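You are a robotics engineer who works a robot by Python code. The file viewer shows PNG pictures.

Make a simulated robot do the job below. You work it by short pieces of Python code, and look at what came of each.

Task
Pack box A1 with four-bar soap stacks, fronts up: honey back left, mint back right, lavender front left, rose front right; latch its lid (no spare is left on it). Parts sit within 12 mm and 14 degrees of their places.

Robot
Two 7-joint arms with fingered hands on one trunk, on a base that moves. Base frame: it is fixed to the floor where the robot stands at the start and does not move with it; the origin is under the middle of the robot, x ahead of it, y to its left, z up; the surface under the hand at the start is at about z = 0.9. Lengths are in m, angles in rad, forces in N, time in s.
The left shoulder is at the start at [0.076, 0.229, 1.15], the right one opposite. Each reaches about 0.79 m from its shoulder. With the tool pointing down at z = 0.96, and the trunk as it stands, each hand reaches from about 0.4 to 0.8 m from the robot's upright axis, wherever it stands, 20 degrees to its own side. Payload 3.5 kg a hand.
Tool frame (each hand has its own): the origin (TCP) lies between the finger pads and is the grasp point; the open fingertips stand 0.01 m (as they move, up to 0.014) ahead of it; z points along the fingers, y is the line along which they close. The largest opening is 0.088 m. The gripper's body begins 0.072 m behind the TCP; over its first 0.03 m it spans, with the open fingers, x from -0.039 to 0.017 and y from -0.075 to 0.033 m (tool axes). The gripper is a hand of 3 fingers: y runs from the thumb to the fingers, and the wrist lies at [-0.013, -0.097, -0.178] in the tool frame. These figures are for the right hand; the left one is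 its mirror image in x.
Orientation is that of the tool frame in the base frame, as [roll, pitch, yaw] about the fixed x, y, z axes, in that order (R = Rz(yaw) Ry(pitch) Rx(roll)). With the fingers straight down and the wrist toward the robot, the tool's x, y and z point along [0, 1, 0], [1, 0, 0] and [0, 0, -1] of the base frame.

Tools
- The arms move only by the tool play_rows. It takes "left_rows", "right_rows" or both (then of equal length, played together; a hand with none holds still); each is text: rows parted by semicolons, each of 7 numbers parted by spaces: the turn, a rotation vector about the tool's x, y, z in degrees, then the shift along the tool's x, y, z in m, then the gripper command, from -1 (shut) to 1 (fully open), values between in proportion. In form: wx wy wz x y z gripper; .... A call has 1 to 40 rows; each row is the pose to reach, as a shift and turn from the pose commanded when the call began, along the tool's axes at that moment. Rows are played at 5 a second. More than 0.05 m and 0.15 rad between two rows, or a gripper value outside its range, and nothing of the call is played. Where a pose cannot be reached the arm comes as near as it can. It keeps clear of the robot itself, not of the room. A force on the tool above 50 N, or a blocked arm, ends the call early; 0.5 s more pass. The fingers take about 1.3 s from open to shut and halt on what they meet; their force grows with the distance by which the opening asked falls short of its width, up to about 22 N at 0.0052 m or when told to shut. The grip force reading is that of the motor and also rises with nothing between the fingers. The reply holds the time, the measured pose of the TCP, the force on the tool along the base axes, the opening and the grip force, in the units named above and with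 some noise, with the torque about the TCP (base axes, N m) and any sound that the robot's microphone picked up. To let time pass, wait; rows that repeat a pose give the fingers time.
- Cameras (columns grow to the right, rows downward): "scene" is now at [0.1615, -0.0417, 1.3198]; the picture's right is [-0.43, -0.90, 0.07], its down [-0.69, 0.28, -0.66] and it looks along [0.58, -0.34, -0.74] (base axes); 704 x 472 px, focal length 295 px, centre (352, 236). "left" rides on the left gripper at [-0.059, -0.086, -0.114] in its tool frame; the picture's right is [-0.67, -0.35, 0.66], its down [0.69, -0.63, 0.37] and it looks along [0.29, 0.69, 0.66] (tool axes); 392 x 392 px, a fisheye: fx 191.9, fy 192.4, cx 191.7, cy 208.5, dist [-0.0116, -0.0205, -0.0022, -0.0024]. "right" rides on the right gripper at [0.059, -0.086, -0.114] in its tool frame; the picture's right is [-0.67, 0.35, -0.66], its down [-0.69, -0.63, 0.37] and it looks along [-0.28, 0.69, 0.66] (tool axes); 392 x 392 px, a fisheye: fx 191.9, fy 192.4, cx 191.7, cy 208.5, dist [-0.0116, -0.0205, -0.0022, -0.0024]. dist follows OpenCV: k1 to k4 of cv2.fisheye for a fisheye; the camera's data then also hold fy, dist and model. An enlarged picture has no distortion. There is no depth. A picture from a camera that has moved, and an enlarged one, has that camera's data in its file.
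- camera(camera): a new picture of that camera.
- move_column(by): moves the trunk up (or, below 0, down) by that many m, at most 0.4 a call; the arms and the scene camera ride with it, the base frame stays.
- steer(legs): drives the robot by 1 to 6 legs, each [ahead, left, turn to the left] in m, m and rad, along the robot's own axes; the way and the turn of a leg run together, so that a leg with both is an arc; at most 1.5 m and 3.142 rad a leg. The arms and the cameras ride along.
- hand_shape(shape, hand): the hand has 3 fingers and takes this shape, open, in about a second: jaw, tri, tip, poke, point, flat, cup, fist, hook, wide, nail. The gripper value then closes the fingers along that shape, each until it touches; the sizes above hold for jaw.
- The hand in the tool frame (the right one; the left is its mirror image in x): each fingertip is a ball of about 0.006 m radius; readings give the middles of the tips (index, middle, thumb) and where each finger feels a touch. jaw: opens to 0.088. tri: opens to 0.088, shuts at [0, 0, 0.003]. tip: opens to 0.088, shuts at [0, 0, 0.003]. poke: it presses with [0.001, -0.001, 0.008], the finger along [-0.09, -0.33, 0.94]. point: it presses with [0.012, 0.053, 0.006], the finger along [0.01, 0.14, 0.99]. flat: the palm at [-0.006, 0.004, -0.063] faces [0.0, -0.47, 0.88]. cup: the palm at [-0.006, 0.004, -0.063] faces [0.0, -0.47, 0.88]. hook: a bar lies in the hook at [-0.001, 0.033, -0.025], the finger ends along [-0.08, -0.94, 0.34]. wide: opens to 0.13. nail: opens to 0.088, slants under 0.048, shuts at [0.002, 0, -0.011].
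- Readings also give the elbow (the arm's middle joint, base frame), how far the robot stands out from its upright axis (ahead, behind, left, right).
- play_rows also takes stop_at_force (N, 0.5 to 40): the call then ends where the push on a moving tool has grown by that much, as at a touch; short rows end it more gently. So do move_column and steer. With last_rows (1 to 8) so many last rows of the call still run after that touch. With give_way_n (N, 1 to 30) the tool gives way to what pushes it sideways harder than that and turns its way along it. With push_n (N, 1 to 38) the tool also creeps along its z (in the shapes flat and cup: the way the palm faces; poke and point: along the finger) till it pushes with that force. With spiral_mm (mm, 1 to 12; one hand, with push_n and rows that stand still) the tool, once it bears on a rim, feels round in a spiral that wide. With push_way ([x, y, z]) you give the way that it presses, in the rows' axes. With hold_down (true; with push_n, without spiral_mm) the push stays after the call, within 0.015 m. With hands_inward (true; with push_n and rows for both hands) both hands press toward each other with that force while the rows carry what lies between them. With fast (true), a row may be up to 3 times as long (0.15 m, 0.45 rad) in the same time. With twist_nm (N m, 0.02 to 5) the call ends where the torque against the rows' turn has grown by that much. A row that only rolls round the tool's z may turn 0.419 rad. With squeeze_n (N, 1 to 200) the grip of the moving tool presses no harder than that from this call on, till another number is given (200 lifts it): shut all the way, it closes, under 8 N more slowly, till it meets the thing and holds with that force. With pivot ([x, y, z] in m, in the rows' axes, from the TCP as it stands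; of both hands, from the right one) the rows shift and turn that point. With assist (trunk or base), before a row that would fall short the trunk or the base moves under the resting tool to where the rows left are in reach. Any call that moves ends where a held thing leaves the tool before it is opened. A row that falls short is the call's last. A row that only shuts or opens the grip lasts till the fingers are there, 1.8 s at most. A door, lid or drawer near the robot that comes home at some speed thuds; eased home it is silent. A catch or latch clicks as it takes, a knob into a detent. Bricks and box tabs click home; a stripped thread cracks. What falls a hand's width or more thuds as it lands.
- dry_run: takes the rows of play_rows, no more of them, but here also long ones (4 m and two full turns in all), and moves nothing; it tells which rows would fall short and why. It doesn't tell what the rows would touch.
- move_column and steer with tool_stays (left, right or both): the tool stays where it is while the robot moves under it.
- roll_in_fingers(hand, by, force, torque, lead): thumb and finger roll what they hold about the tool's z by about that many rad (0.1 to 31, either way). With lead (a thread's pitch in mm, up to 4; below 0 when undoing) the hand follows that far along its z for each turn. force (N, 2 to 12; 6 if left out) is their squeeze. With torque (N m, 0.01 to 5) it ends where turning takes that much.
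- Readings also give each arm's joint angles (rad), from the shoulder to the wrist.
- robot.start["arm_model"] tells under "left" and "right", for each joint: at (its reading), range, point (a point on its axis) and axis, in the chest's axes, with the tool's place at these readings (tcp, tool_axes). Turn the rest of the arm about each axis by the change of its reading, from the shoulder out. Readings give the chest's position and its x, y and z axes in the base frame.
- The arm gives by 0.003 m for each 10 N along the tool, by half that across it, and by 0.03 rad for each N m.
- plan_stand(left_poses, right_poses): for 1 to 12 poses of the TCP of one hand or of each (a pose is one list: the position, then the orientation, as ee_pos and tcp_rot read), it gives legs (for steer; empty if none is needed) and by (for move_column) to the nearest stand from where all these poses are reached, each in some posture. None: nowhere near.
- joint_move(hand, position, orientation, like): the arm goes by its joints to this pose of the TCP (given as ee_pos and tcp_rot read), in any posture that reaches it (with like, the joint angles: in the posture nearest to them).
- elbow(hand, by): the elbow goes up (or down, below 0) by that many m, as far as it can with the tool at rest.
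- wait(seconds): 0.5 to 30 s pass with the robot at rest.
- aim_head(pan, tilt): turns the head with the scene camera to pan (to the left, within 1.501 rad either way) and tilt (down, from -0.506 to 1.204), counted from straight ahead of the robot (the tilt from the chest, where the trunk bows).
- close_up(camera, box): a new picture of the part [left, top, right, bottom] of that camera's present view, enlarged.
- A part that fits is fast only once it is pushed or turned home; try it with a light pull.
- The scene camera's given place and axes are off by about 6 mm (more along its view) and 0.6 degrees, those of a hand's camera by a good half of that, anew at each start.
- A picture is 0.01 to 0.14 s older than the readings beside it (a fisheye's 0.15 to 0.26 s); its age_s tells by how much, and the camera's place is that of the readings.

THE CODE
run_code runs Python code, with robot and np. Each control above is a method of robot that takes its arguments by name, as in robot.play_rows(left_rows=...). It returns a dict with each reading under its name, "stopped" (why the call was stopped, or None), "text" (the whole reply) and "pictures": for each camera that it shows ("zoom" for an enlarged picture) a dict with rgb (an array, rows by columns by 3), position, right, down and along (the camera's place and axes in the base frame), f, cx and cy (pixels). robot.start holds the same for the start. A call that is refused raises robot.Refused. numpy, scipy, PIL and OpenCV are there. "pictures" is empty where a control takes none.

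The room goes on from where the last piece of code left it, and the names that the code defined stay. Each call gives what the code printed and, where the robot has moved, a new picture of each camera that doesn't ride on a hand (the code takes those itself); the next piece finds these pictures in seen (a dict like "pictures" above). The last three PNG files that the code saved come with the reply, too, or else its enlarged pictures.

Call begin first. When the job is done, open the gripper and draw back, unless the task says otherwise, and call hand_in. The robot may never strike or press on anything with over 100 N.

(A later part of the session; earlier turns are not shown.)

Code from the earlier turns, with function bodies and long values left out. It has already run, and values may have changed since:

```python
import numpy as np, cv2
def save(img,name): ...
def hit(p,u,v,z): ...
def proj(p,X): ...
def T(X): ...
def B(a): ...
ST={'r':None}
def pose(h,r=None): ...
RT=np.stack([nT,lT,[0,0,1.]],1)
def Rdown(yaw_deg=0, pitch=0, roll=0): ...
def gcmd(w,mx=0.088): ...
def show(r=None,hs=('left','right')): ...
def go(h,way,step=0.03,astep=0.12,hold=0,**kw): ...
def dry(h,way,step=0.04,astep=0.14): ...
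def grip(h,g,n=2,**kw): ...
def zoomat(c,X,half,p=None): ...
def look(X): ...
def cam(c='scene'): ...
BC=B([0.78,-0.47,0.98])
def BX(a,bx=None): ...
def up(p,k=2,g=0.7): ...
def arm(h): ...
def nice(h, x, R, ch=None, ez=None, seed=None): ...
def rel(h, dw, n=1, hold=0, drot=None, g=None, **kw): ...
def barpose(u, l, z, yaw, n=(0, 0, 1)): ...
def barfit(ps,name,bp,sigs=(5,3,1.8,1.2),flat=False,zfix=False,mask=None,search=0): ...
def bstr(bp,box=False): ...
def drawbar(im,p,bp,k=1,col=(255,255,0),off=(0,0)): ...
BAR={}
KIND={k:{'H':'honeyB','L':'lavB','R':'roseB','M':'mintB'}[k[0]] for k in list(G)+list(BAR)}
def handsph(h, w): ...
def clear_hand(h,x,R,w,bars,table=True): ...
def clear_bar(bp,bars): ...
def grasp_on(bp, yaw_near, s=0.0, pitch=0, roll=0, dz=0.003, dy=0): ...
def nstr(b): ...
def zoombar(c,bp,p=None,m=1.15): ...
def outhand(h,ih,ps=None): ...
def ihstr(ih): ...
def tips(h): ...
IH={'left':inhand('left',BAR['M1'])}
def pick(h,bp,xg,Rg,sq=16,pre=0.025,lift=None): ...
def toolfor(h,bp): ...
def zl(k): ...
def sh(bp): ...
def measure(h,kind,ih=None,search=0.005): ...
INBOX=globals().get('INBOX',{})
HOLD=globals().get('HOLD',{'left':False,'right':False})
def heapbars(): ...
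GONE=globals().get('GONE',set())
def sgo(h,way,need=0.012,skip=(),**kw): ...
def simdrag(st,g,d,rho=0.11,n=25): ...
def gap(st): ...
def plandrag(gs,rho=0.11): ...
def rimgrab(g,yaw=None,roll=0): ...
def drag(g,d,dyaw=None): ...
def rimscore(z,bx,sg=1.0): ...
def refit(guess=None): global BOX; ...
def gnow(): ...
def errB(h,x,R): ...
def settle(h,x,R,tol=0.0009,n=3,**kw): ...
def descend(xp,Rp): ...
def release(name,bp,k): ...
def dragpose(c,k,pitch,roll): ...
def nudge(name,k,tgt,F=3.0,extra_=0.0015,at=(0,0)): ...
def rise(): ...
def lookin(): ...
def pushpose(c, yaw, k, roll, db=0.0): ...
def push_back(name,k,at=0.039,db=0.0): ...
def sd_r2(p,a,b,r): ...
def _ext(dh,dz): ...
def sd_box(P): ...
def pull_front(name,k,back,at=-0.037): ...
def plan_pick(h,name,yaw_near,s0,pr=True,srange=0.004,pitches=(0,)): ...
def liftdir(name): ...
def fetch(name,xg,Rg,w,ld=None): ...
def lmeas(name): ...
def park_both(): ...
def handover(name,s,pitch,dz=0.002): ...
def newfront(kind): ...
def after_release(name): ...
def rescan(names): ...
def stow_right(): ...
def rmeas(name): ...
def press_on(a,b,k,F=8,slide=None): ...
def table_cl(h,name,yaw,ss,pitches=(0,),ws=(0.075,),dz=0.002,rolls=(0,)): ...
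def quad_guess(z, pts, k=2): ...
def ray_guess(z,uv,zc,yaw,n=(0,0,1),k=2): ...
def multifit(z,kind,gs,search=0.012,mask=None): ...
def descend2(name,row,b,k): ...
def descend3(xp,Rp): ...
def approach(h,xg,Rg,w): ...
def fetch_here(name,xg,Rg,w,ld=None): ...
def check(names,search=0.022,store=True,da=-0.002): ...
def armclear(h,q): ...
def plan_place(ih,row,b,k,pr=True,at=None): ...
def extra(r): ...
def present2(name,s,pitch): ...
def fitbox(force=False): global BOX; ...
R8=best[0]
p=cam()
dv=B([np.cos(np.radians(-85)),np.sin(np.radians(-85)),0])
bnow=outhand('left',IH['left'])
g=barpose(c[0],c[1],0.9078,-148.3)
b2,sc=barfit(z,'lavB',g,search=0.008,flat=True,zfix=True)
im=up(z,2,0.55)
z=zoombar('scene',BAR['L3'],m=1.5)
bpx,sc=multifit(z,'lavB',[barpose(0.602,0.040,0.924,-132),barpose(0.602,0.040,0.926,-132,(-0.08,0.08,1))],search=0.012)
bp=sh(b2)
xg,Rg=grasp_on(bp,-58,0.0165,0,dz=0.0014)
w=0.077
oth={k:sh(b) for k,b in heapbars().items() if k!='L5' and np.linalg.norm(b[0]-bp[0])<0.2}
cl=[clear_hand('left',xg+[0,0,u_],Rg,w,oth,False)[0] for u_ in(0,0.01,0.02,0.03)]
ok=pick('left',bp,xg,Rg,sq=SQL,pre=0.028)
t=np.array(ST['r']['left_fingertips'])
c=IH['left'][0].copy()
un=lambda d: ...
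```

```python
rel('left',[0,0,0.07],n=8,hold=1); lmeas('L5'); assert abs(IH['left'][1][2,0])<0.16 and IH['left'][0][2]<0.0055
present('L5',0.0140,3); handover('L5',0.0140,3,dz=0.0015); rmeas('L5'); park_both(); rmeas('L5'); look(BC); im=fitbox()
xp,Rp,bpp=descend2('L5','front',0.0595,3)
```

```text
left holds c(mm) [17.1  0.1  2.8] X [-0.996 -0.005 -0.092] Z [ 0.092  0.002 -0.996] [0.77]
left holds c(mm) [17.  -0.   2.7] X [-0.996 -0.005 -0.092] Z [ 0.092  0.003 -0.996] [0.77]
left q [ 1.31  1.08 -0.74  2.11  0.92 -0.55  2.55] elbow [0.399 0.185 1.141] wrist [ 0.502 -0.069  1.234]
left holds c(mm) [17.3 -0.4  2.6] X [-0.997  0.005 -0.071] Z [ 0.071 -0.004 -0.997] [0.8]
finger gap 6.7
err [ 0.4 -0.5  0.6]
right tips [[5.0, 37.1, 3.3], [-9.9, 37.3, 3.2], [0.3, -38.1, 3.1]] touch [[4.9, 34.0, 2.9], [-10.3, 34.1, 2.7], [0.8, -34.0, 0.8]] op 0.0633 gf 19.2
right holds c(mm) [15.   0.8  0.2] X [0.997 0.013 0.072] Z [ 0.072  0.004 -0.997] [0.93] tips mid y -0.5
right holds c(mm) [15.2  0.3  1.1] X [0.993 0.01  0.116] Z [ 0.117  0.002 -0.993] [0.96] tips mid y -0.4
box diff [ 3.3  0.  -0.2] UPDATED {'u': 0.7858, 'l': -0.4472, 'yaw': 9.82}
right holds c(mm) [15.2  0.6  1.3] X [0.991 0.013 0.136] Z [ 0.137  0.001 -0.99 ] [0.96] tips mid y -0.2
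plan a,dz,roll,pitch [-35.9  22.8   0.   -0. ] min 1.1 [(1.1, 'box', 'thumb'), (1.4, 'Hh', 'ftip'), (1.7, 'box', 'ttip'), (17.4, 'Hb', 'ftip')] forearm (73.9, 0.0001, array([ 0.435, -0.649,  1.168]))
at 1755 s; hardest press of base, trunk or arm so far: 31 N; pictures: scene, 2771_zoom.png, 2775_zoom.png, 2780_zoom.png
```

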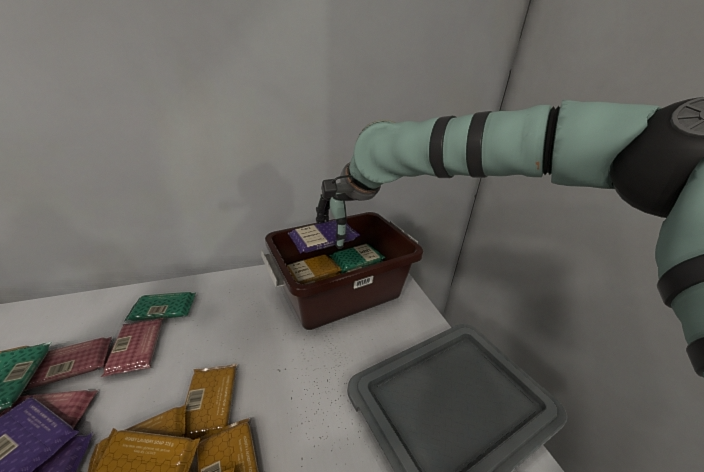

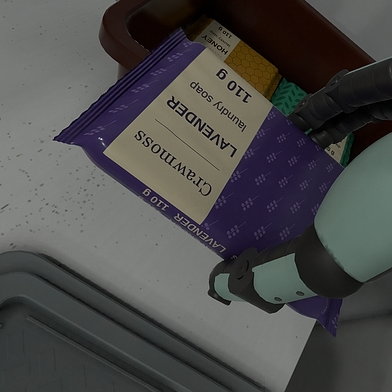

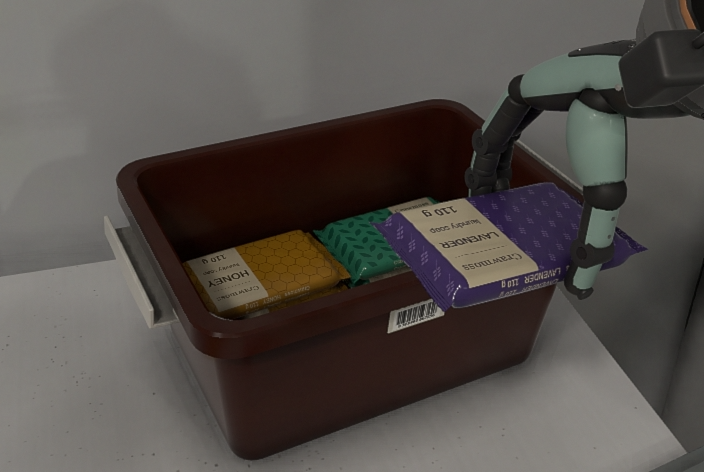

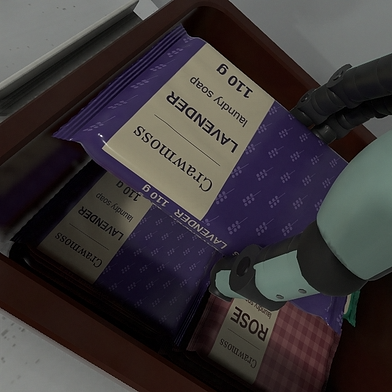

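```python
BOX=dict(u=0.7825,l=-0.4472,yaw=10.05); im=fitbox(); save(im,'box.png'); print(BOX)
xp,Rp,bpp=plan_place(IH['right'],'front',0.0595,3)
```

```text
box diff [0.4 0.1 0.1] 
{'u': 0.7825, 'l': -0.4472, 'yaw': 10.05}
plan a,dz,roll,pitch [-35.9  22.8   0.   -0. ] min 1.1 [(1.1, 'box', 'thumb'), (1.4, 'Hh', 'ftip'), (1.7, 'box', 'ttip'), (17.4, 'Hb', 'ftip')] forearm (73.9, 0.0001, array([ 0.433, -0.652,  1.168]))
at 1755 s; hardest press of base, trunk or arm so far: 31 N; pictures: box.png
```

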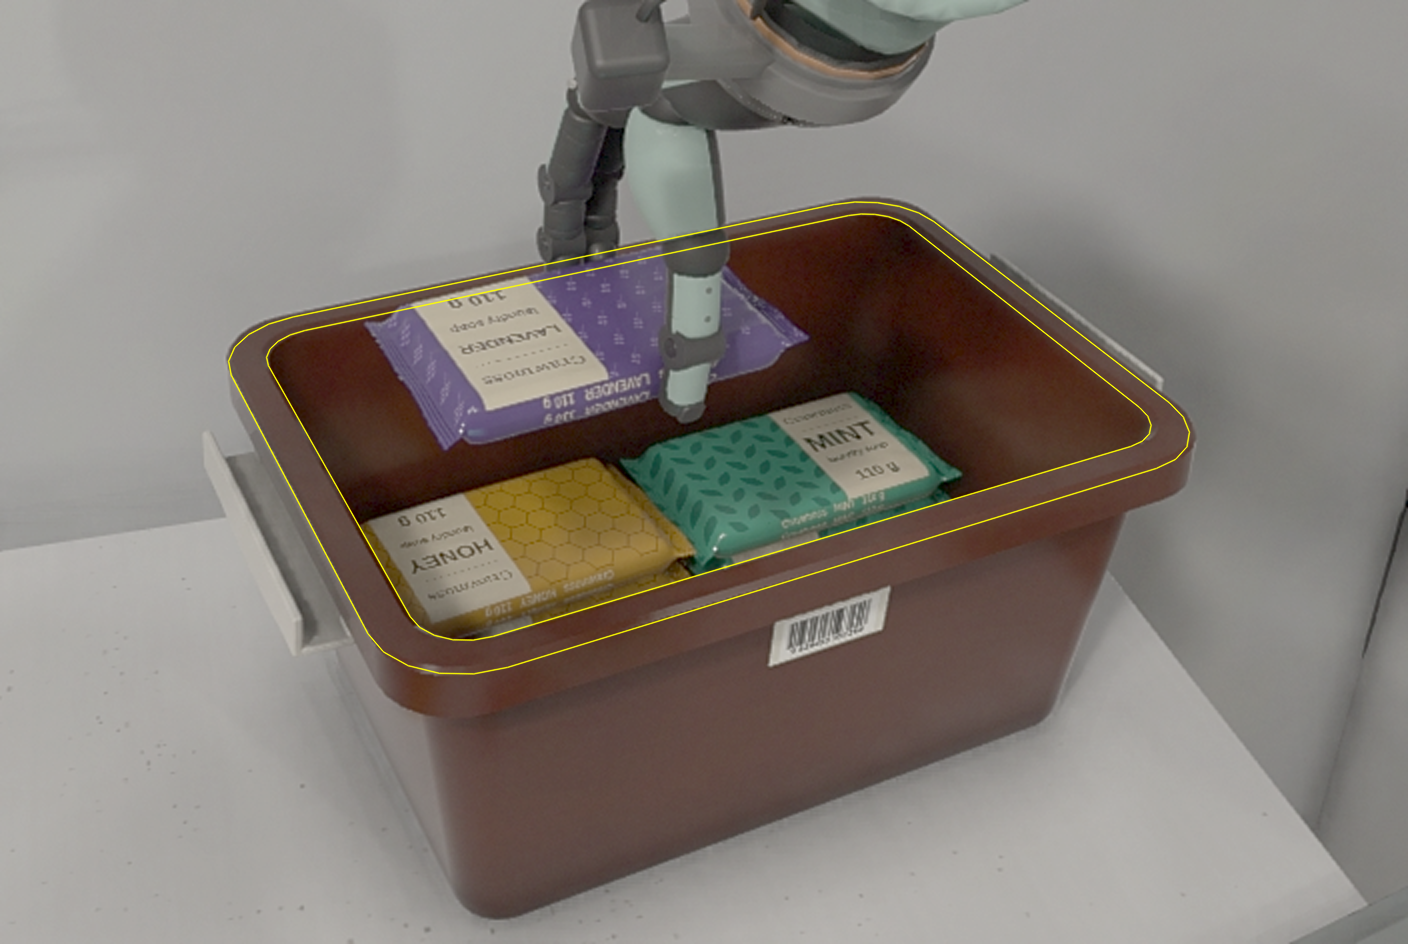

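```python
descend3(xp,Rp)
ih,sc,z,bp=measure('right','lavF'); print(ihstr(ih),sc,bstr(bp,True))
release('L5',bpp,3); ok=after_release('L5'); print(ok)
rise(); lookin(); fitbox(); check(['Hh','M4','L5','R7'])
```

```text
forearm (73.9, 0.0001, array([ 0.432, -0.607,  1.276]))
at release [ 0.2 -0.7  0.4] [ 0.1  0.3 -0.1] [-0.6 -1.1  1. ] forearm (74.5, 0.0001, array([ 0.432, -0.605,  1.277]))
c(mm) [15.3  0.5  1.4] X [0.988 0.006 0.156] Z [ 0.157  0.002 -0.987] [0.93] c [-0.0361  0.0587  0.9833] yaw 90.3 n [0.005 0.023 0.999]
right tips [[5.7, 39.9, 2.9], [-9.3, 40.9, 3.1], [0.6, -41.4, 1.9]] touch [None, None, [3.3, -47.7, 2.1]] op 0.0675 gf 0.1
landed [-35.   59.8 959.9] yaw 90.4 [0.004 0.03  1.   ] [0.78]
True
box diff [0.4 0.1 0.1] 
Hh a,b [37.8 59.1] raw [ 39.8  59.2 960.2] (z 959.5) yaw 92.0 n [0.012 0.01  1.   ] [0.95]
M4 a,b [ 36.5 -57.6] raw [ 38.1 -57.6 961.9] (z 959.5) yaw -89.7 n [-0.009  0.006  1.   ] [0.99]
L5 a,b [-36.6  60. ] raw [-34.4  60.4 958.8] (z 959.5) yaw 90.5 n [-0.002  0.03   1.   ] [0.94]
R7 a,b [-32.3 -61.7] raw [-30.4 -61.7 945.3] (z 943.5) yaw 89.9 n [-0.004  0.007  1.   ] [0.96]
at 1773 s; hardest press of base, trunk or arm so far: 31 N; pictures: scene, in.png
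```

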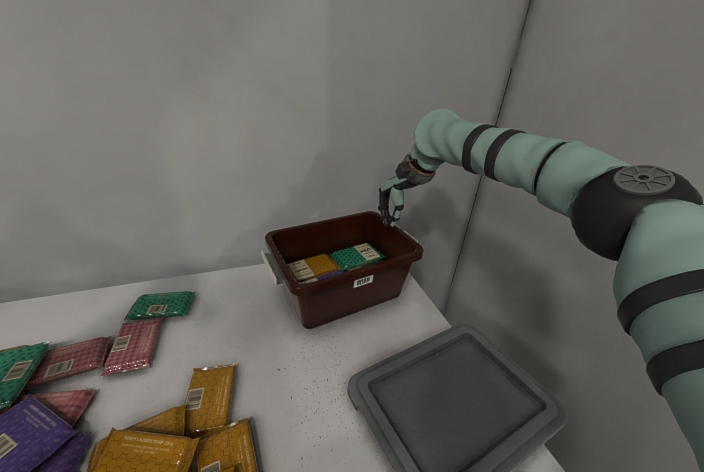

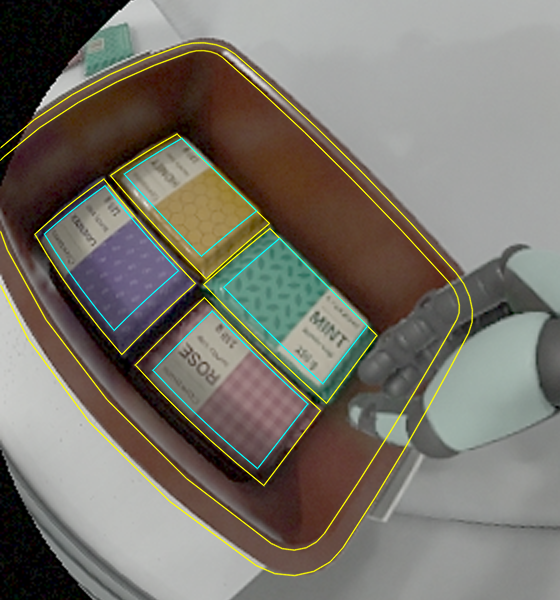

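```python
stow_right(); look(B([0.68,0.0,0.92]))
z=zoombar('scene',BAR['R5'],m=1.6); bp,sc=multifit(z,'roseB',[barpose(0.738,-0.045,0.908,yw) for yw in(175,185,195)],search=0.014); print('R5',bstr(bp),sc); BAR['R5']=bp
rescan(['M5','R6','L3','R3'])
c=T(bp[0]); Rb=RT.T@bp[1]; yw=np.degrees(np.arctan2(Rb[1,0],Rb[0,0]))+90; yw=(yw+180)%360-180; print(yw)
table_cl('left','R5',yw,(-0.016,0,0.016,0.025),(0,),(0.076,))
for s in(0.016,-0.016):
    x,R=grasp_on(sh(bp),yw,s); print(nstr(nice('left',x,R)))
table_cl('left','R3',-45,(-0.016,0,0.016),(0,),(0.073,))
z=zoomat('scene',B([0.67,0.0,0.92]),95); im=up(z,2,0.55)
for n in('R5','R6','M5','L3','R3'): drawbar(im,z,BAR[n],2)
save(im,'a.png')
```

```text
R5 c [ 0.7379 -0.0425  0.9064] yaw 179.1 n [-0.006  0.008  1.   ] [0.88]
M5 across [ 1.4 -1.1  1.4] along 0.8 turn 1.5 [0.89] MOVED c [ 0.8297 -0.0694  0.9086] yaw -99.3 n [ 0.001 -0.001  1.   ]
R6 across [-0.2  0.1 -0.2] along 0.8 turn 0.8 [0.64] 
L3 across [-0.3  0.6  0.1] along 2.0 turn 0.2 [0.86] 
R3 across [-0.   0.1  0.1] along 1.1 turn 0.1 [0.85] 
-90.8651229211606
s -0.016 p 0 r 0 w 0.076 [(-4.8, 'R6', 'ttip'), (-1.6, 'table', 'ftip')] | shut [(-1.7, 'table', 'ftip'), (-1.2, 'R6', 'thumb')]
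s 0.000 p 0 r 0 w 0.076 [(-4.7, 'R6', 'ttip'), (-1.7, 'table', 'ftip')] | shut [(-2.7, 'R6', 'thumb'), (-1.8, 'table', 'ftip')]
s 0.016 p 0 r 0 w 0.076 [(-5.4, 'R6', 'thumb'), (-1.8, 'table', 'ftip')] | shut [(-3.7, 'R6', 'thumb'), (-1.8, 'table', 'ftip')]
s 0.025 p 0 r 0 w 0.076 [(-6.2, 'R6', 'thumb'), (-1.9, 'table', 'ftip')] | shut [(-4.1, 'R6', 'ttip'), (-1.9, 'table', 'ftip')]
[ 1.23  0.53 -0.26  0.72  1.99 -2.05 -0.71] elbow [0.45 0.07 1.06] mg 0.81
None
s -0.016 p 0 r 0 w 0.073 [(-12.5, 'L3', 'middle'), (-8.9, 'L6', 'ftip')] | shut [(-12.0, 'L3', 'middle'), (-7.7, 'L6', 'ftip')]
s 0.000 p 0 r 0 w 0.073 [(-9.5, 'L3', 'middle'), (-5.9, 'L6', 'ftip')] | shut [(-9.0, 'L3', 'middle'), (-5.4, 'L6', 'ftip')]
s 0.016 p 0 r 0 w 0.073 [(-7.3, 'L3', 'ftip'), (-4.0, 'R4', 'ttip')] | shut [(-6.0, 'L3', 'middle'), (-4.0, 'R4', 'ttip')]
at 1776 s; hardest press of base, trunk or arm so far: 31 N; pictures: scene, scan.png, a.png
```

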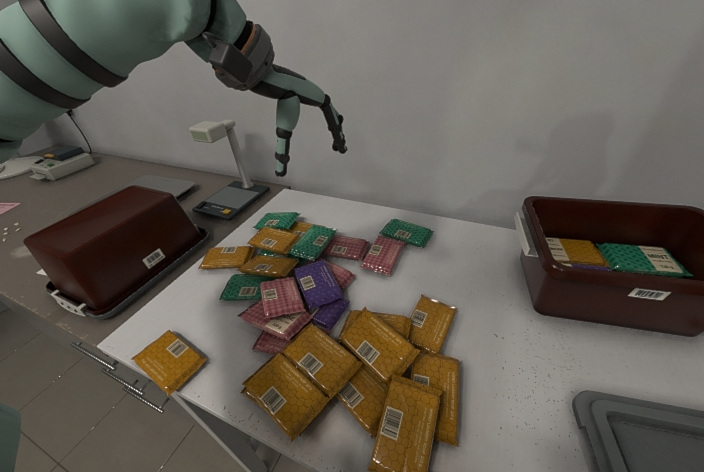

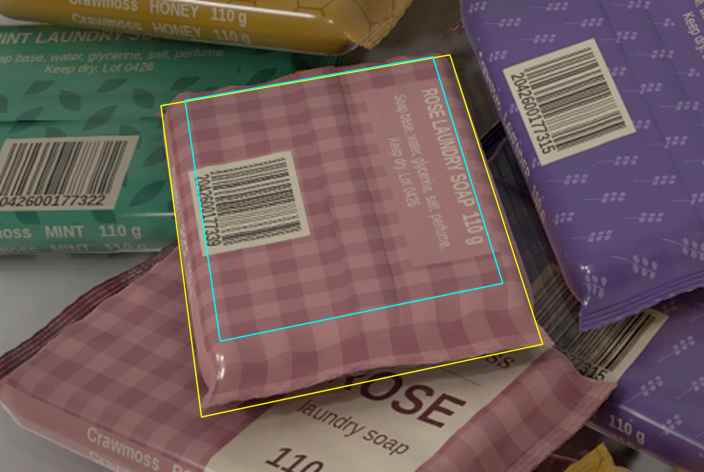

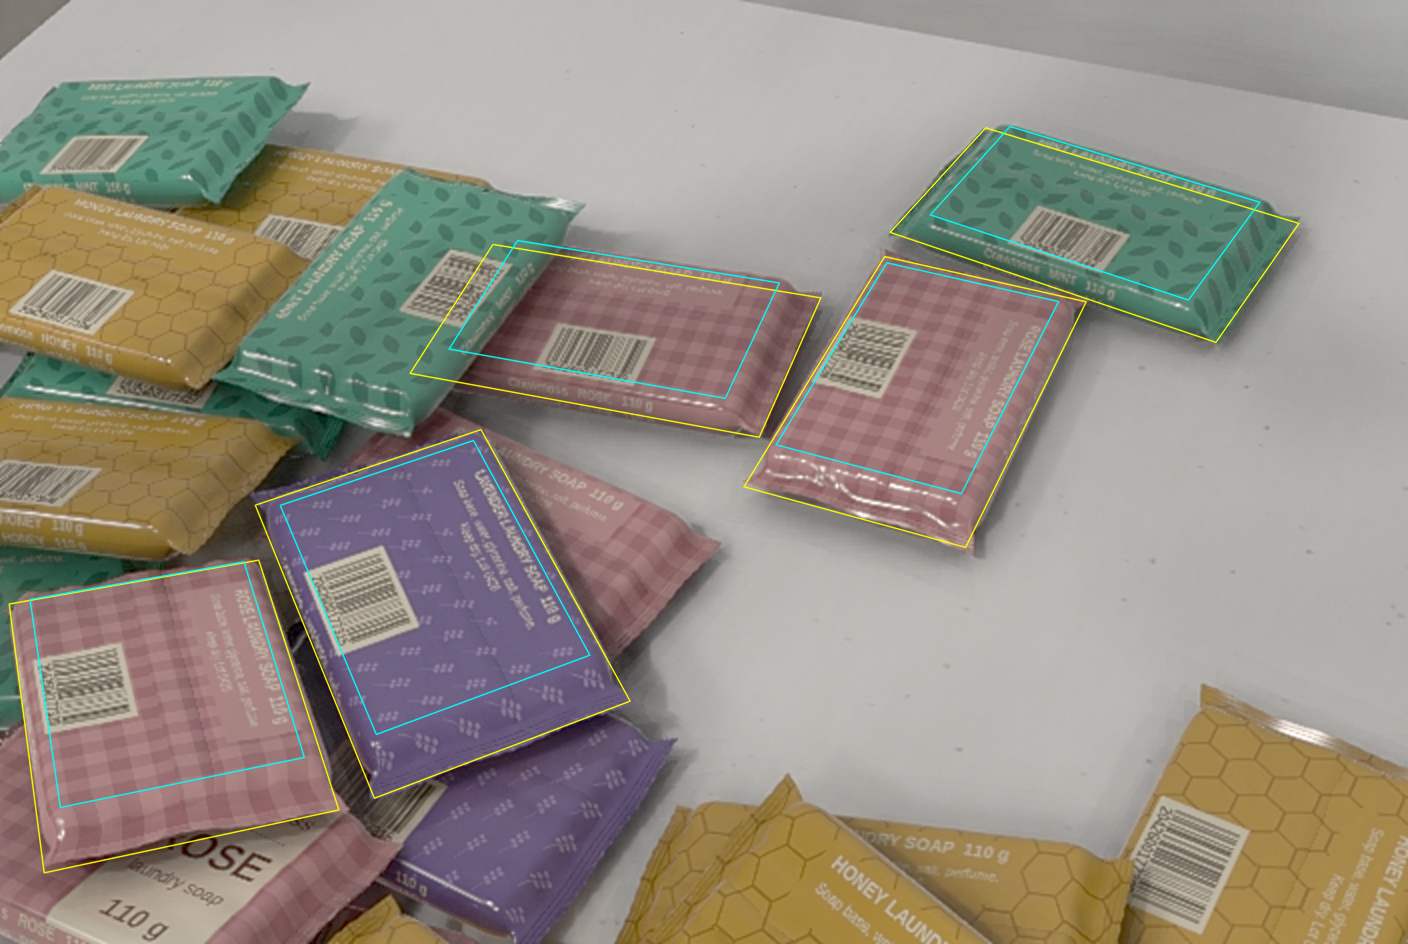

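```python
z=zoombar('scene',BAR['R5'],m=1.4); bp,sc=barfit(z,'roseB',barpose(0.7365,-0.0428,0.908,179.1),search=0.004,flat=True,zfix=True); print('R5',bstr(bp),sc); BAR['R5']=bp
z=zoombar('scene',BAR['R6'],m=1.4); b6,sc=barfit(z,'roseB',barpose(0.7284,0.0556,0.908,-84.2),search=0.004,flat=True,zfix=True,mask=lambda gx,gy:gx>-0.02); print('R6',bstr(b6),sc); BAR['R6']=b6
table_cl('left','R5',-91,(0.038,0.042,0.046),(0,),(0.073,),dz=0.003)
b5=sh(bp); oth={k:sh(b) for k,b in heapbars().items() if k!='R5' and np.linalg.norm(b[0]-b5[0])<0.2}
for s in(0.0,0.02):
  for ro,dz in((4,0.005),(6,0.006),(8,0.007)):
    x,R=grasp_on(b5,-91,s,0,ro,dz=dz); S,L=handsph('left',0.066); P=((S[:,:3]@R.T+x)-b5[0])@b5[1]
    print(s,ro,dz,'ball z thumb %.1f finger %.1f'%(P[0,2]*1000,P[L=='ftip'][0,2]*1000),clear_hand('left',x,R,0.071,oth)[:2])
x,R=grasp_on(b5,-91,0.044,0,dz=0.003); print(nstr(nice('left',x,R)),dry('left',[(x+[0,0,0.15],R,None),(x,None,None)])[:200])
```

```text
R5 c [ 0.7361 -0.043   0.908 ] yaw 179.5 n [0. 0. 1.] [0.88]
R6 c [0.7276 0.0552 0.908 ] yaw -84.1 n [0. 0. 1.] [0.81]
s 0.038 p 0 r 0 w 0.073 [(-4.3, 'R6', 'ttip'), (0.5, 'table', 'ftip')] | shut [(-3.9, 'R6', 'ttip'), (0.5, 'table', 'ftip')]
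s 0.042 p 0 r 0 w 0.073 [(-0.7, 'R6', 'thumb'), (0.5, 'table', 'ftip')] | shut [(0.1, 'R6', 'ttip'), (0.5, 'table', 'ftip')]
s 0.046 p 0 r 0 w 0.073 [(0.5, 'table', 'ftip'), (3.0, 'R6', 'thumb')] | shut [(0.5, 'table', 'ftip'), (4.0, 'R6', 'ttip')]
0.0 4 0.005 ball z thumb 4.7 finger -0.9 [(-3.3, 'R6', 'ttip'), (-0.7, 'table', 'ftip')]
0.0 6 0.006 ball z thumb 7.0 finger -1.3 [(-1.4, 'R6', 'ttip'), (-1.3, 'table', 'ftip')]
0.0 8 0.007 ball z thumb 9.4 finger -1.6 [(-1.9, 'table', 'ftip'), (-1.3, 'R6', 'ttip')]
0.02 4 0.005 ball z thumb 4.7 finger -0.9 [(-3.7, 'R6', 'ttip'), (-0.7, 'table', 'ftip')]
0.02 6 0.006 ball z thumb 7.0 finger -1.3 [(-3.7, 'R6', 'ttip'), (-1.3, 'table', 'ftip')]
0.02 8 0.007 ball z thumb 9.4 finger -1.6 [(-3.5, 'R6', 'ttip'), (-1.9, 'table', 'ftip')]
[ 1.09  0.59 -0.26  1.01  2.06 -2.09 -0.53] elbow [0.43 0.09 1.03] mg 0.77 every row is in reach
left fingertips at the last pose, as now bent (base frame): [[0.6, -0.348, 0.909], [0.614, -0.354, 0.909], [0.642, -0.263, 0.91]]
at 1776 s; hardest press of base, trunk or arm so far: 31 N; pictures: scene, 2837_zoom.png, 2839_zoom.png
```

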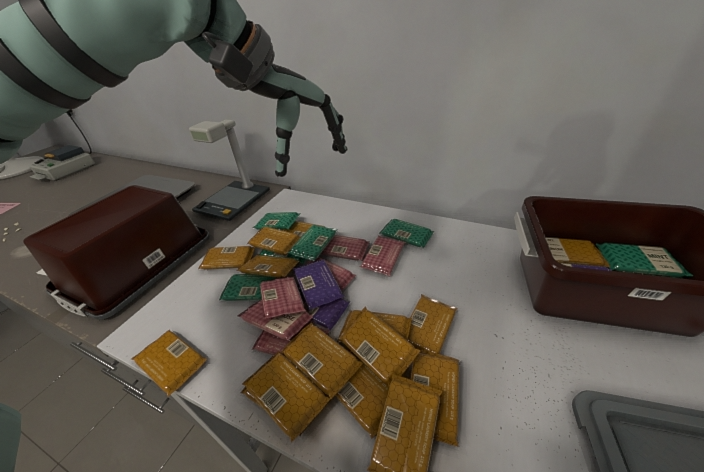

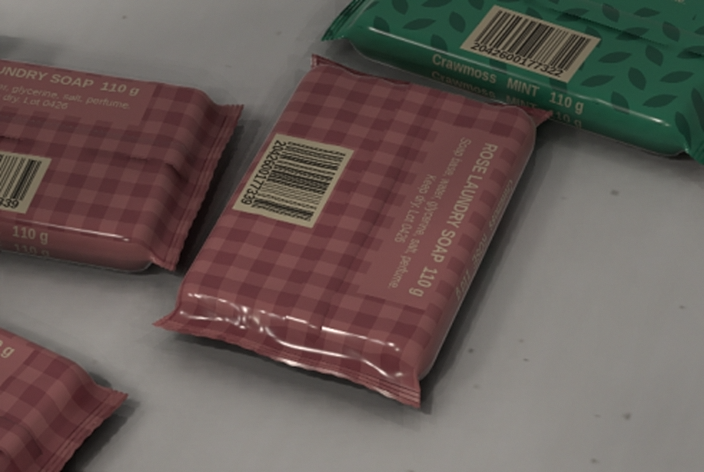

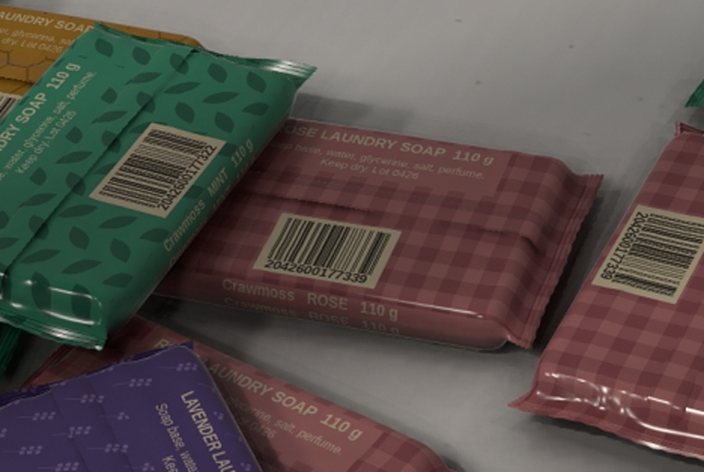

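```python
xg,Rg=grasp_on(b5,-91,0.0452,0,dz=0.0025); w=0.074
approach('left',xg,Rg,w); arm('left')
ok=pick('left',b5,xg,Rg,sq=7,pre=0.028); print(ok)
if ok:
    x,R=pose('left'); tg=sh(barpose(0.70,-0.085,0.908,-156)); x1,R1=toolfor('left',tg)
    r=go('left',[(x+B([-0.018,-0.004,0]),R,None),(x1,R1,None)],step=0.004,astep=0.04,stop_at_force=4); print(ST['r']['left_contact_force']); tips('left')
    bnow=outhand('left',IH['left']); print(bstr(bnow))
grip('left',gcmd(0.078),n=2); rel('left',[0,0,0.08],n=6); arm('left')
sgo('left',(B([0.62,0.10,1.12]),Rdown(-40),None),need=0.005)
c=T(bnow[0]); z=zoombar('scene',bnow,m=1.6); b2,sc=multifit(z,'roseB',[barpose(c[0],c[1],0.908,yw) for yw in(-156,-170,-142)],search=0.014); print(bstr(b2),sc)
z=zoomat('scene',B([0.70,-0.05,0.92]),85); im=up(z,2,0.55); drawbar(im,z,b2,2); drawbar(im,z,BAR['R6'],2); drawbar(im,z,BAR['M5'],2); save(im,'a.png')
```

```text
elbow [0.428 0.133 1.083] e 0.0002
left q [ 1.31  0.89 -0.83  1.09  2.45 -1.77 -0.61] elbow [0.428 0.14  1.112] wrist [0.701 0.057 1.152]
err (tool) [-0.3  1.9  0.8]
err (tool) [ 0.6 -0.1 -0.5]
left tips [[-4.9, 37.0, 3.1], [8.9, 38.7, 2.8], [-0.2, -39.6, 3.4]] touch [[-4.9, 33.2, 3.5], [8.7, 32.7, 3.1], [0.5, -36.2, 3.1]] op 0.0656 gf 6.8
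True
[0.0, 0.2, -0.4]
left tips [[-4.9, 37.0, 3.1], [8.6, 36.5, 2.4], [-1.5, -39.8, 2.9]] touch [[-5.1, 33.8, 4.0], [9.2, 33.1, 2.8], [-1.1, -36.6, 3.4]] op 0.066 gf 6.5
c [ 0.6996 -0.0849  0.9097] yaw -155.9 n [-0.002 -0.006  1.   ]
left q [ 1.31  1.03 -0.9   1.59  2.08 -1.35 -0.  ] elbow [0.407 0.17  1.124] wrist [ 0.628 -0.008  1.172]
c [ 0.7039 -0.0814  0.9028] yaw -156.6 n [-0.015 -0.     1.   ] [0.87]
at 1795 s; hardest press of base, trunk or arm so far: 31 N; pictures: scene, a.png
```

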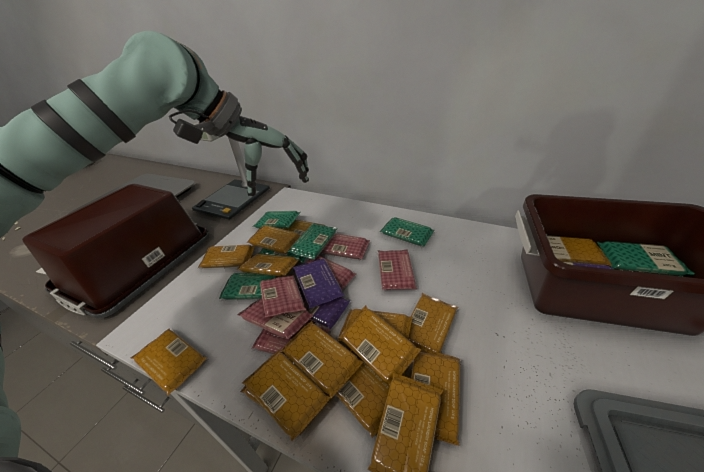

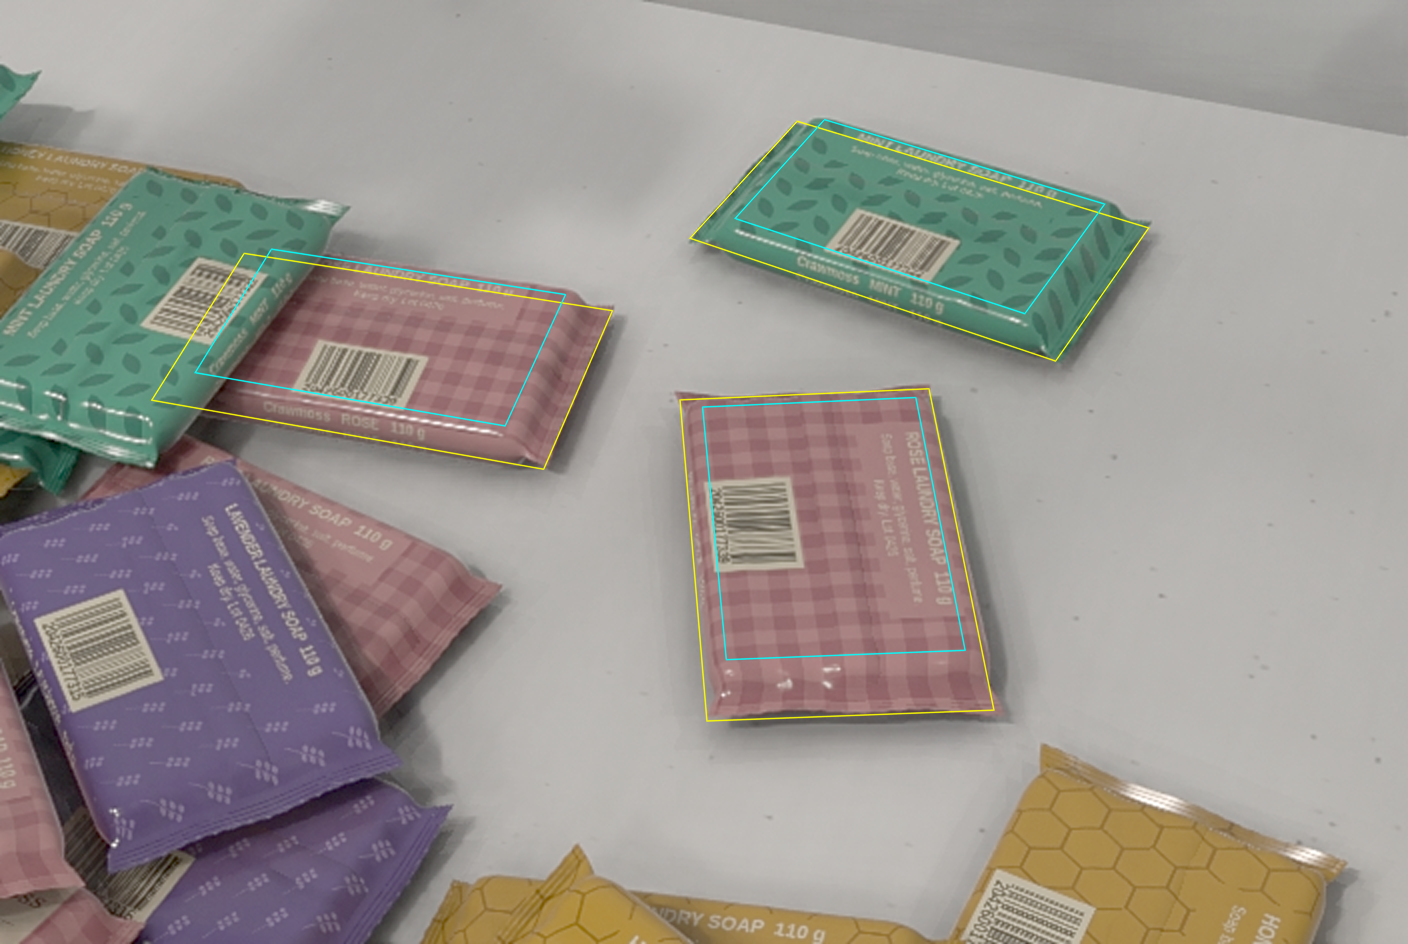

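```python
z=zoombar('scene',b2,m=1.4); bp,sc=barfit(z,'roseB',barpose(0.698,-0.083,0.908,-156.5),search=0.005,flat=True,zfix=True); print('R5',bstr(bp),sc); BAR['R5']=bp
bp=sh(bp); xg,Rg=grasp_on(bp,-66,0.016,0,dz=0.0013); w=0.078
oth={k:sh(b) for k,b in heapbars().items() if k!='R5' and np.linalg.norm(b[0]-bp[0])<0.2}; print(clear_hand('left',xg,Rg,w,oth,False)[:2])
approach('left',xg,Rg,w); arm('left')
ok=fetch_here('R5',xg,Rg,w,ld=np.array([0,0,1.])); print(ok); show(); arm('left')
```

```text
R5 c [ 0.6987 -0.0828  0.908 ] yaw -156.4 n [0. 0. 1.] [0.86]
[(36.8, 'R8', 'thumb'), (48.9, 'R6', 'thumb')]
elbow [0.413 0.156 1.073] e 0.0001
left q [ 1.28  0.96 -0.86  1.44  2.08 -1.39 -0.11] elbow [0.417 0.161 1.106] wrist [0.655 0.002 1.151]
err (tool) [-0.6  0.  -0.4]
err (tool) [-0.6  0.  -0.4]
left tips [[-4.8, 37.0, 4.2], [8.6, 37.2, 2.4], [-0.5, -38.7, 2.4]] touch [[-5.4, 32.7, 3.3], [9.5, 33.1, 3.3], [0.1, -35.1, 2.8]] op 0.0672 gf 17.9
geom c(mm) [16.5 -0.8  1.5] X [-1.    -0.001  0.001] Z [-0.001  0.004 -1.   ]
F [-0.8, 0.6, -1.0]
left holds c(mm) [16.7 -0.9  2.5] X [-1.    -0.002 -0.027] Z [ 0.027 -0.008 -1.   ] [0.86]
left tips [[-4.4, 37.2, 3.0], [8.6, 37.2, 2.4], [-0.5, -38.7, 2.4]] touch [[-5.6, 32.8, 2.4], [8.8, 32.7, 2.8], [-0.1, -34.9, 2.9]] op 0.0664 gf 17.8
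True
l T [ 0.6844 -0.0879  0.9743] y [ 0.399 -0.917  0.002] z [-0.    -0.002 -1.   ] F [ 0.6 -0.1 -1.1] op 0.0664 gf 18.2
r T [ 0.6187 -0.5     1.1686] y [ 0.984  0.177 -0.003] z [-0.063  0.336 -0.94 ] F [-0.5  1.3  0.7] op 0.08 gf 0.0
left q [ 1.28  0.97 -0.86  1.44  2.1  -1.38 -0.13] elbow [0.415 0.159 1.11 ] wrist [0.655 0.009 1.153]
at 1809 s; hardest press of base, trunk or arm so far: 31 N; pictures: scene, 2861_zoom.png, 2875_zoom.png
```

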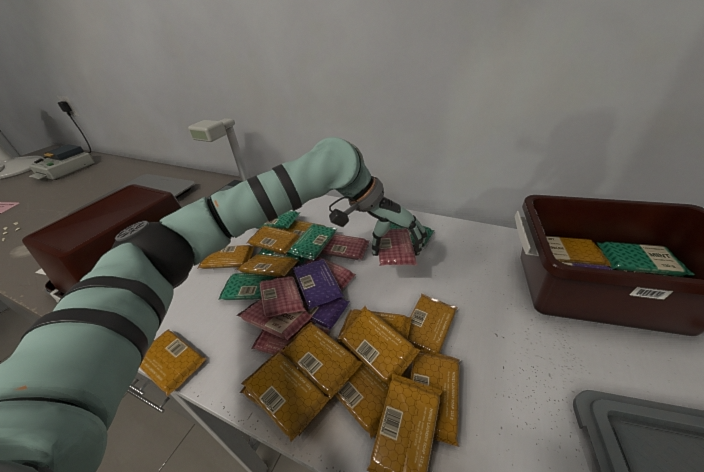

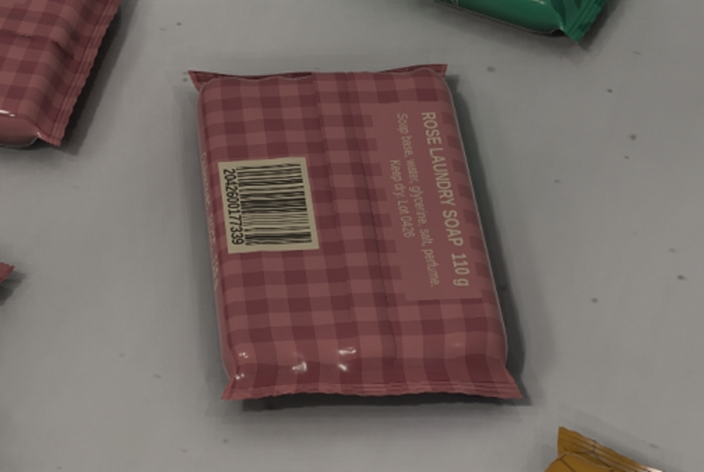

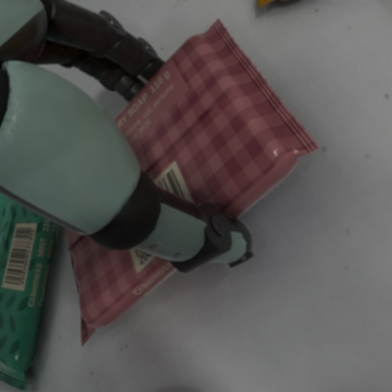

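```python
rel('left',[0,0,0.03],n=3)
present('R5',0.014,-2); handover('R5',0.014,-2,dz=0.0015); rmeas('R5'); park_both(); rmeas('R5'); look(BC)
INBOX['M4']=(np.array([0.0355,-0.0574,zl(3)]),INBOX['M4'][1]); INBOX['Hh']=(np.array([0.037,0.059,zl(3)]),INBOX['Hh'][1]); INBOX['R7']=(np.array([-0.0334,-0.0612,zl(2)]),INBOX['R7'][1]); INBOX['L5']=(np.array([-0.0372,0.0602,zl(3)]),INBOX['L5'][1])
xp,Rp,bpp=descend2('R5','front',-0.0585,3); fitbox(); print(BOX)
```

```text
left holds c(mm) [16.6 -1.   2.4] X [-1.    -0.002 -0.029] Z [ 0.029 -0.008 -1.   ] [0.86]
left q [ 1.3   1.07 -0.72  2.11  0.94 -0.57  2.53] elbow [0.403 0.183 1.135] wrist [ 0.5   -0.067  1.23 ]
left holds c(mm) [16.9 -0.8  2.6] X [-0.999 -0.008 -0.035] Z [ 0.035 -0.006 -0.999] [0.85]
finger gap 5.8
err [-0.2  0.6 -0.3]
right tips [[5.5, 36.3, 4.4], [-8.7, 36.3, 3.4], [-0.6, -39.8, 1.9]] touch [[5.0, 32.7, 3.0], [-9.1, 32.5, 2.6], [0.2, -36.3, 1.8]] op 0.0648 gf 18.8
right holds c(mm) [14.2 -1.7 -0.1] X [ 0.999  0.039 -0.   ] Z [ 0.001 -0.019 -1.   ] [0.94] tips mid y -2.3
right holds c(mm) [14.2 -2.   0.4] X [0.999 0.027 0.04 ] Z [ 0.041 -0.015 -0.999] [0.98] tips mid y -2.0
right holds c(mm) [14.6 -1.9  0.5] X [0.998 0.051 0.05 ] Z [ 0.051 -0.011 -0.999] [0.97] tips mid y -2.2
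plan a,dz,roll,pitch [-36.   22.1   0.   -0. ] min 1.1 [(1.4, 'M4', 'ftip'), (4.4, 'box', 'thumb'), (4.7, 'box', 'ttip'), (17.4, 'M6', 'ftip')] forearm (76.2, 0.0001, array([ 0.411, -0.682,  1.165]))
box diff [0.6 0.2 0.1] 
{'u': 0.7825, 'l': -0.4472, 'yaw': 10.05}
at 1842 s; hardest press of base, trunk or arm so far: 31 N; pictures: scene, 2913_zoom.png, 2920_zoom.png, 2923_zoom.png
```

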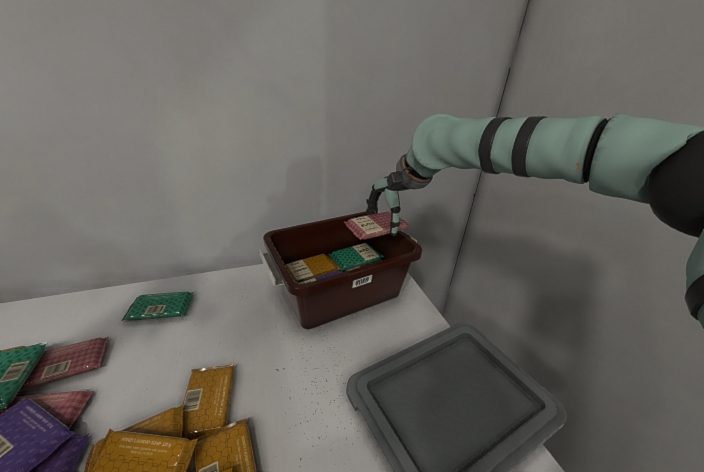

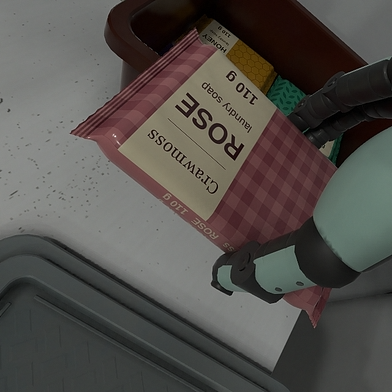

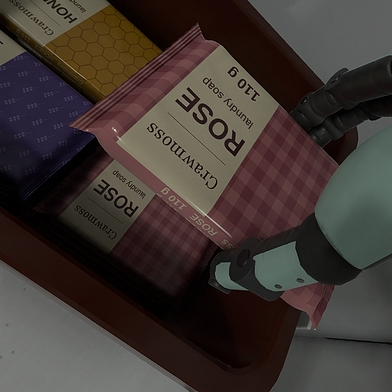

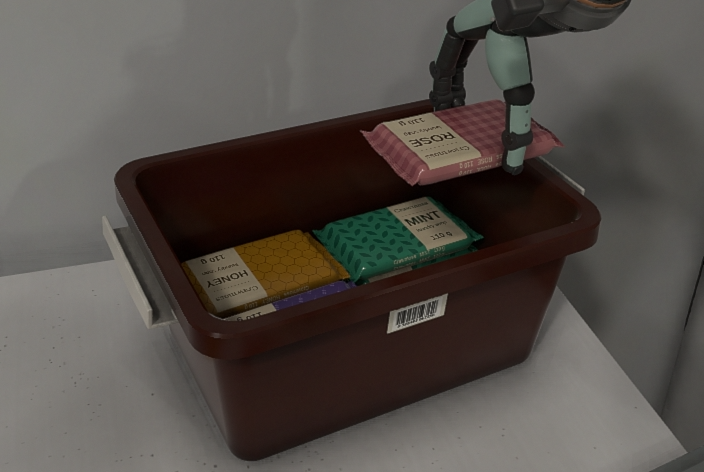

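```python
descend3(xp,Rp)
ih,sc,z,bp=measure('right','roseF'); print(ihstr(ih),sc,bstr(bp,True))
release('R5',bpp,3); ok=after_release('R5'); print(ok)
rise(); lookin(); fitbox(); check(['Hh','M4','L5','R5'])
p=cam('right'); save(up(zoomat('right',BX([0.0,0.0,0.96]),85,p),3,0.5),'b.png')
for n,(c,R) in INBOX.items(): print(n,KIND[n],(c*1000).round(1),round(np.degrees(np.arctan2(R[1,0],R[0,0])),1))
```

```text
forearm (76.3, 0.0001, array([ 0.416, -0.652,  1.252]))
at release [0.3 0.6 0.4] [ 0.1 -0.  -0.4] [-0.3  0.2 -0.1] forearm (76.5, 0.0002, array([ 0.416, -0.652,  1.251]))
c(mm) [14.  -2.1  0.7] X [0.996 0.023 0.089] Z [ 0.089 -0.011 -0.996] [0.96] c [-0.0347 -0.0606  0.9825] yaw 91.2 n [-0.001  0.04   0.999]
right tips [[4.5, 39.7, 3.5], [-9.1, 41.2, 3.2], [-0.4, -41.9, 1.9]] touch [] op 0.069 gf 0.0
landed [-35.7 -61.9 961. ] yaw 90.8 [-0.004  0.006  1.   ] [0.83]
True
box diff [0.4 0.2 0.1] 
Hh a,b [36.8 57.6] raw [ 38.9  57.8 959.7] (z 959.5) yaw 91.8 n [0.012 0.008 1.   ] [0.95]
M4 a,b [ 35.1 -59. ] raw [ 36.8 -58.9 961.3] (z 959.5) yaw -89.9 n [-0.008  0.004  1.   ] [0.99]
L5 a,b [-37.5  58.8] raw [-35.3  59.2 958.4] (z 959.5) yaw 90.3 n [-0.003  0.027  1.   ] [0.94]
R5 a,b [-37.5 -62.7] raw [-35.6 -62.7 960.7] (z 959.5) yaw 90.7 n [-0.005  0.005  1.   ] [0.97]
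M1 mintF [ 39.4 -55.6 911.5] -89.9
R1 roseF [-37.1 -55.5 911.5] 89.9
Hc honeyF [ 34.9  60.1 911.5] 90.8
L1 lavF [-34.9  58.9 911.5] -89.5
Ha honeyF [ 40.3  57.5 927.5] 94.0
M2 mintF [ 33.9 -60.4 927.5] -89.7
L4 lavF [-34.6  58.4 927.5] 90.3
R2 roseF [-36.2 -58.5 927.5] -89.8
Hb honeyF [ 37.4  60.5 943.5] 93.8
M6 mintF [ 37.7 -59.6 943.5] 91.6
L2 lavF [-34.9  61.  943.5] 89.5
Hh honeyF [ 36.8  57.6 959.5] 91.8
R7 roseF [-33.4 -61.2 943.5] 89.9
M4 mintF [ 35.1 -59.  959.5] -89.9
L5 lavF [-37.5  58.8 959.5] 90.3
R5 roseF [-37.5 -62.7 959.5] 90.7
at 1857 s; hardest press of base, trunk or arm so far: 31 N; pictures: scene, in.png, b.png
```

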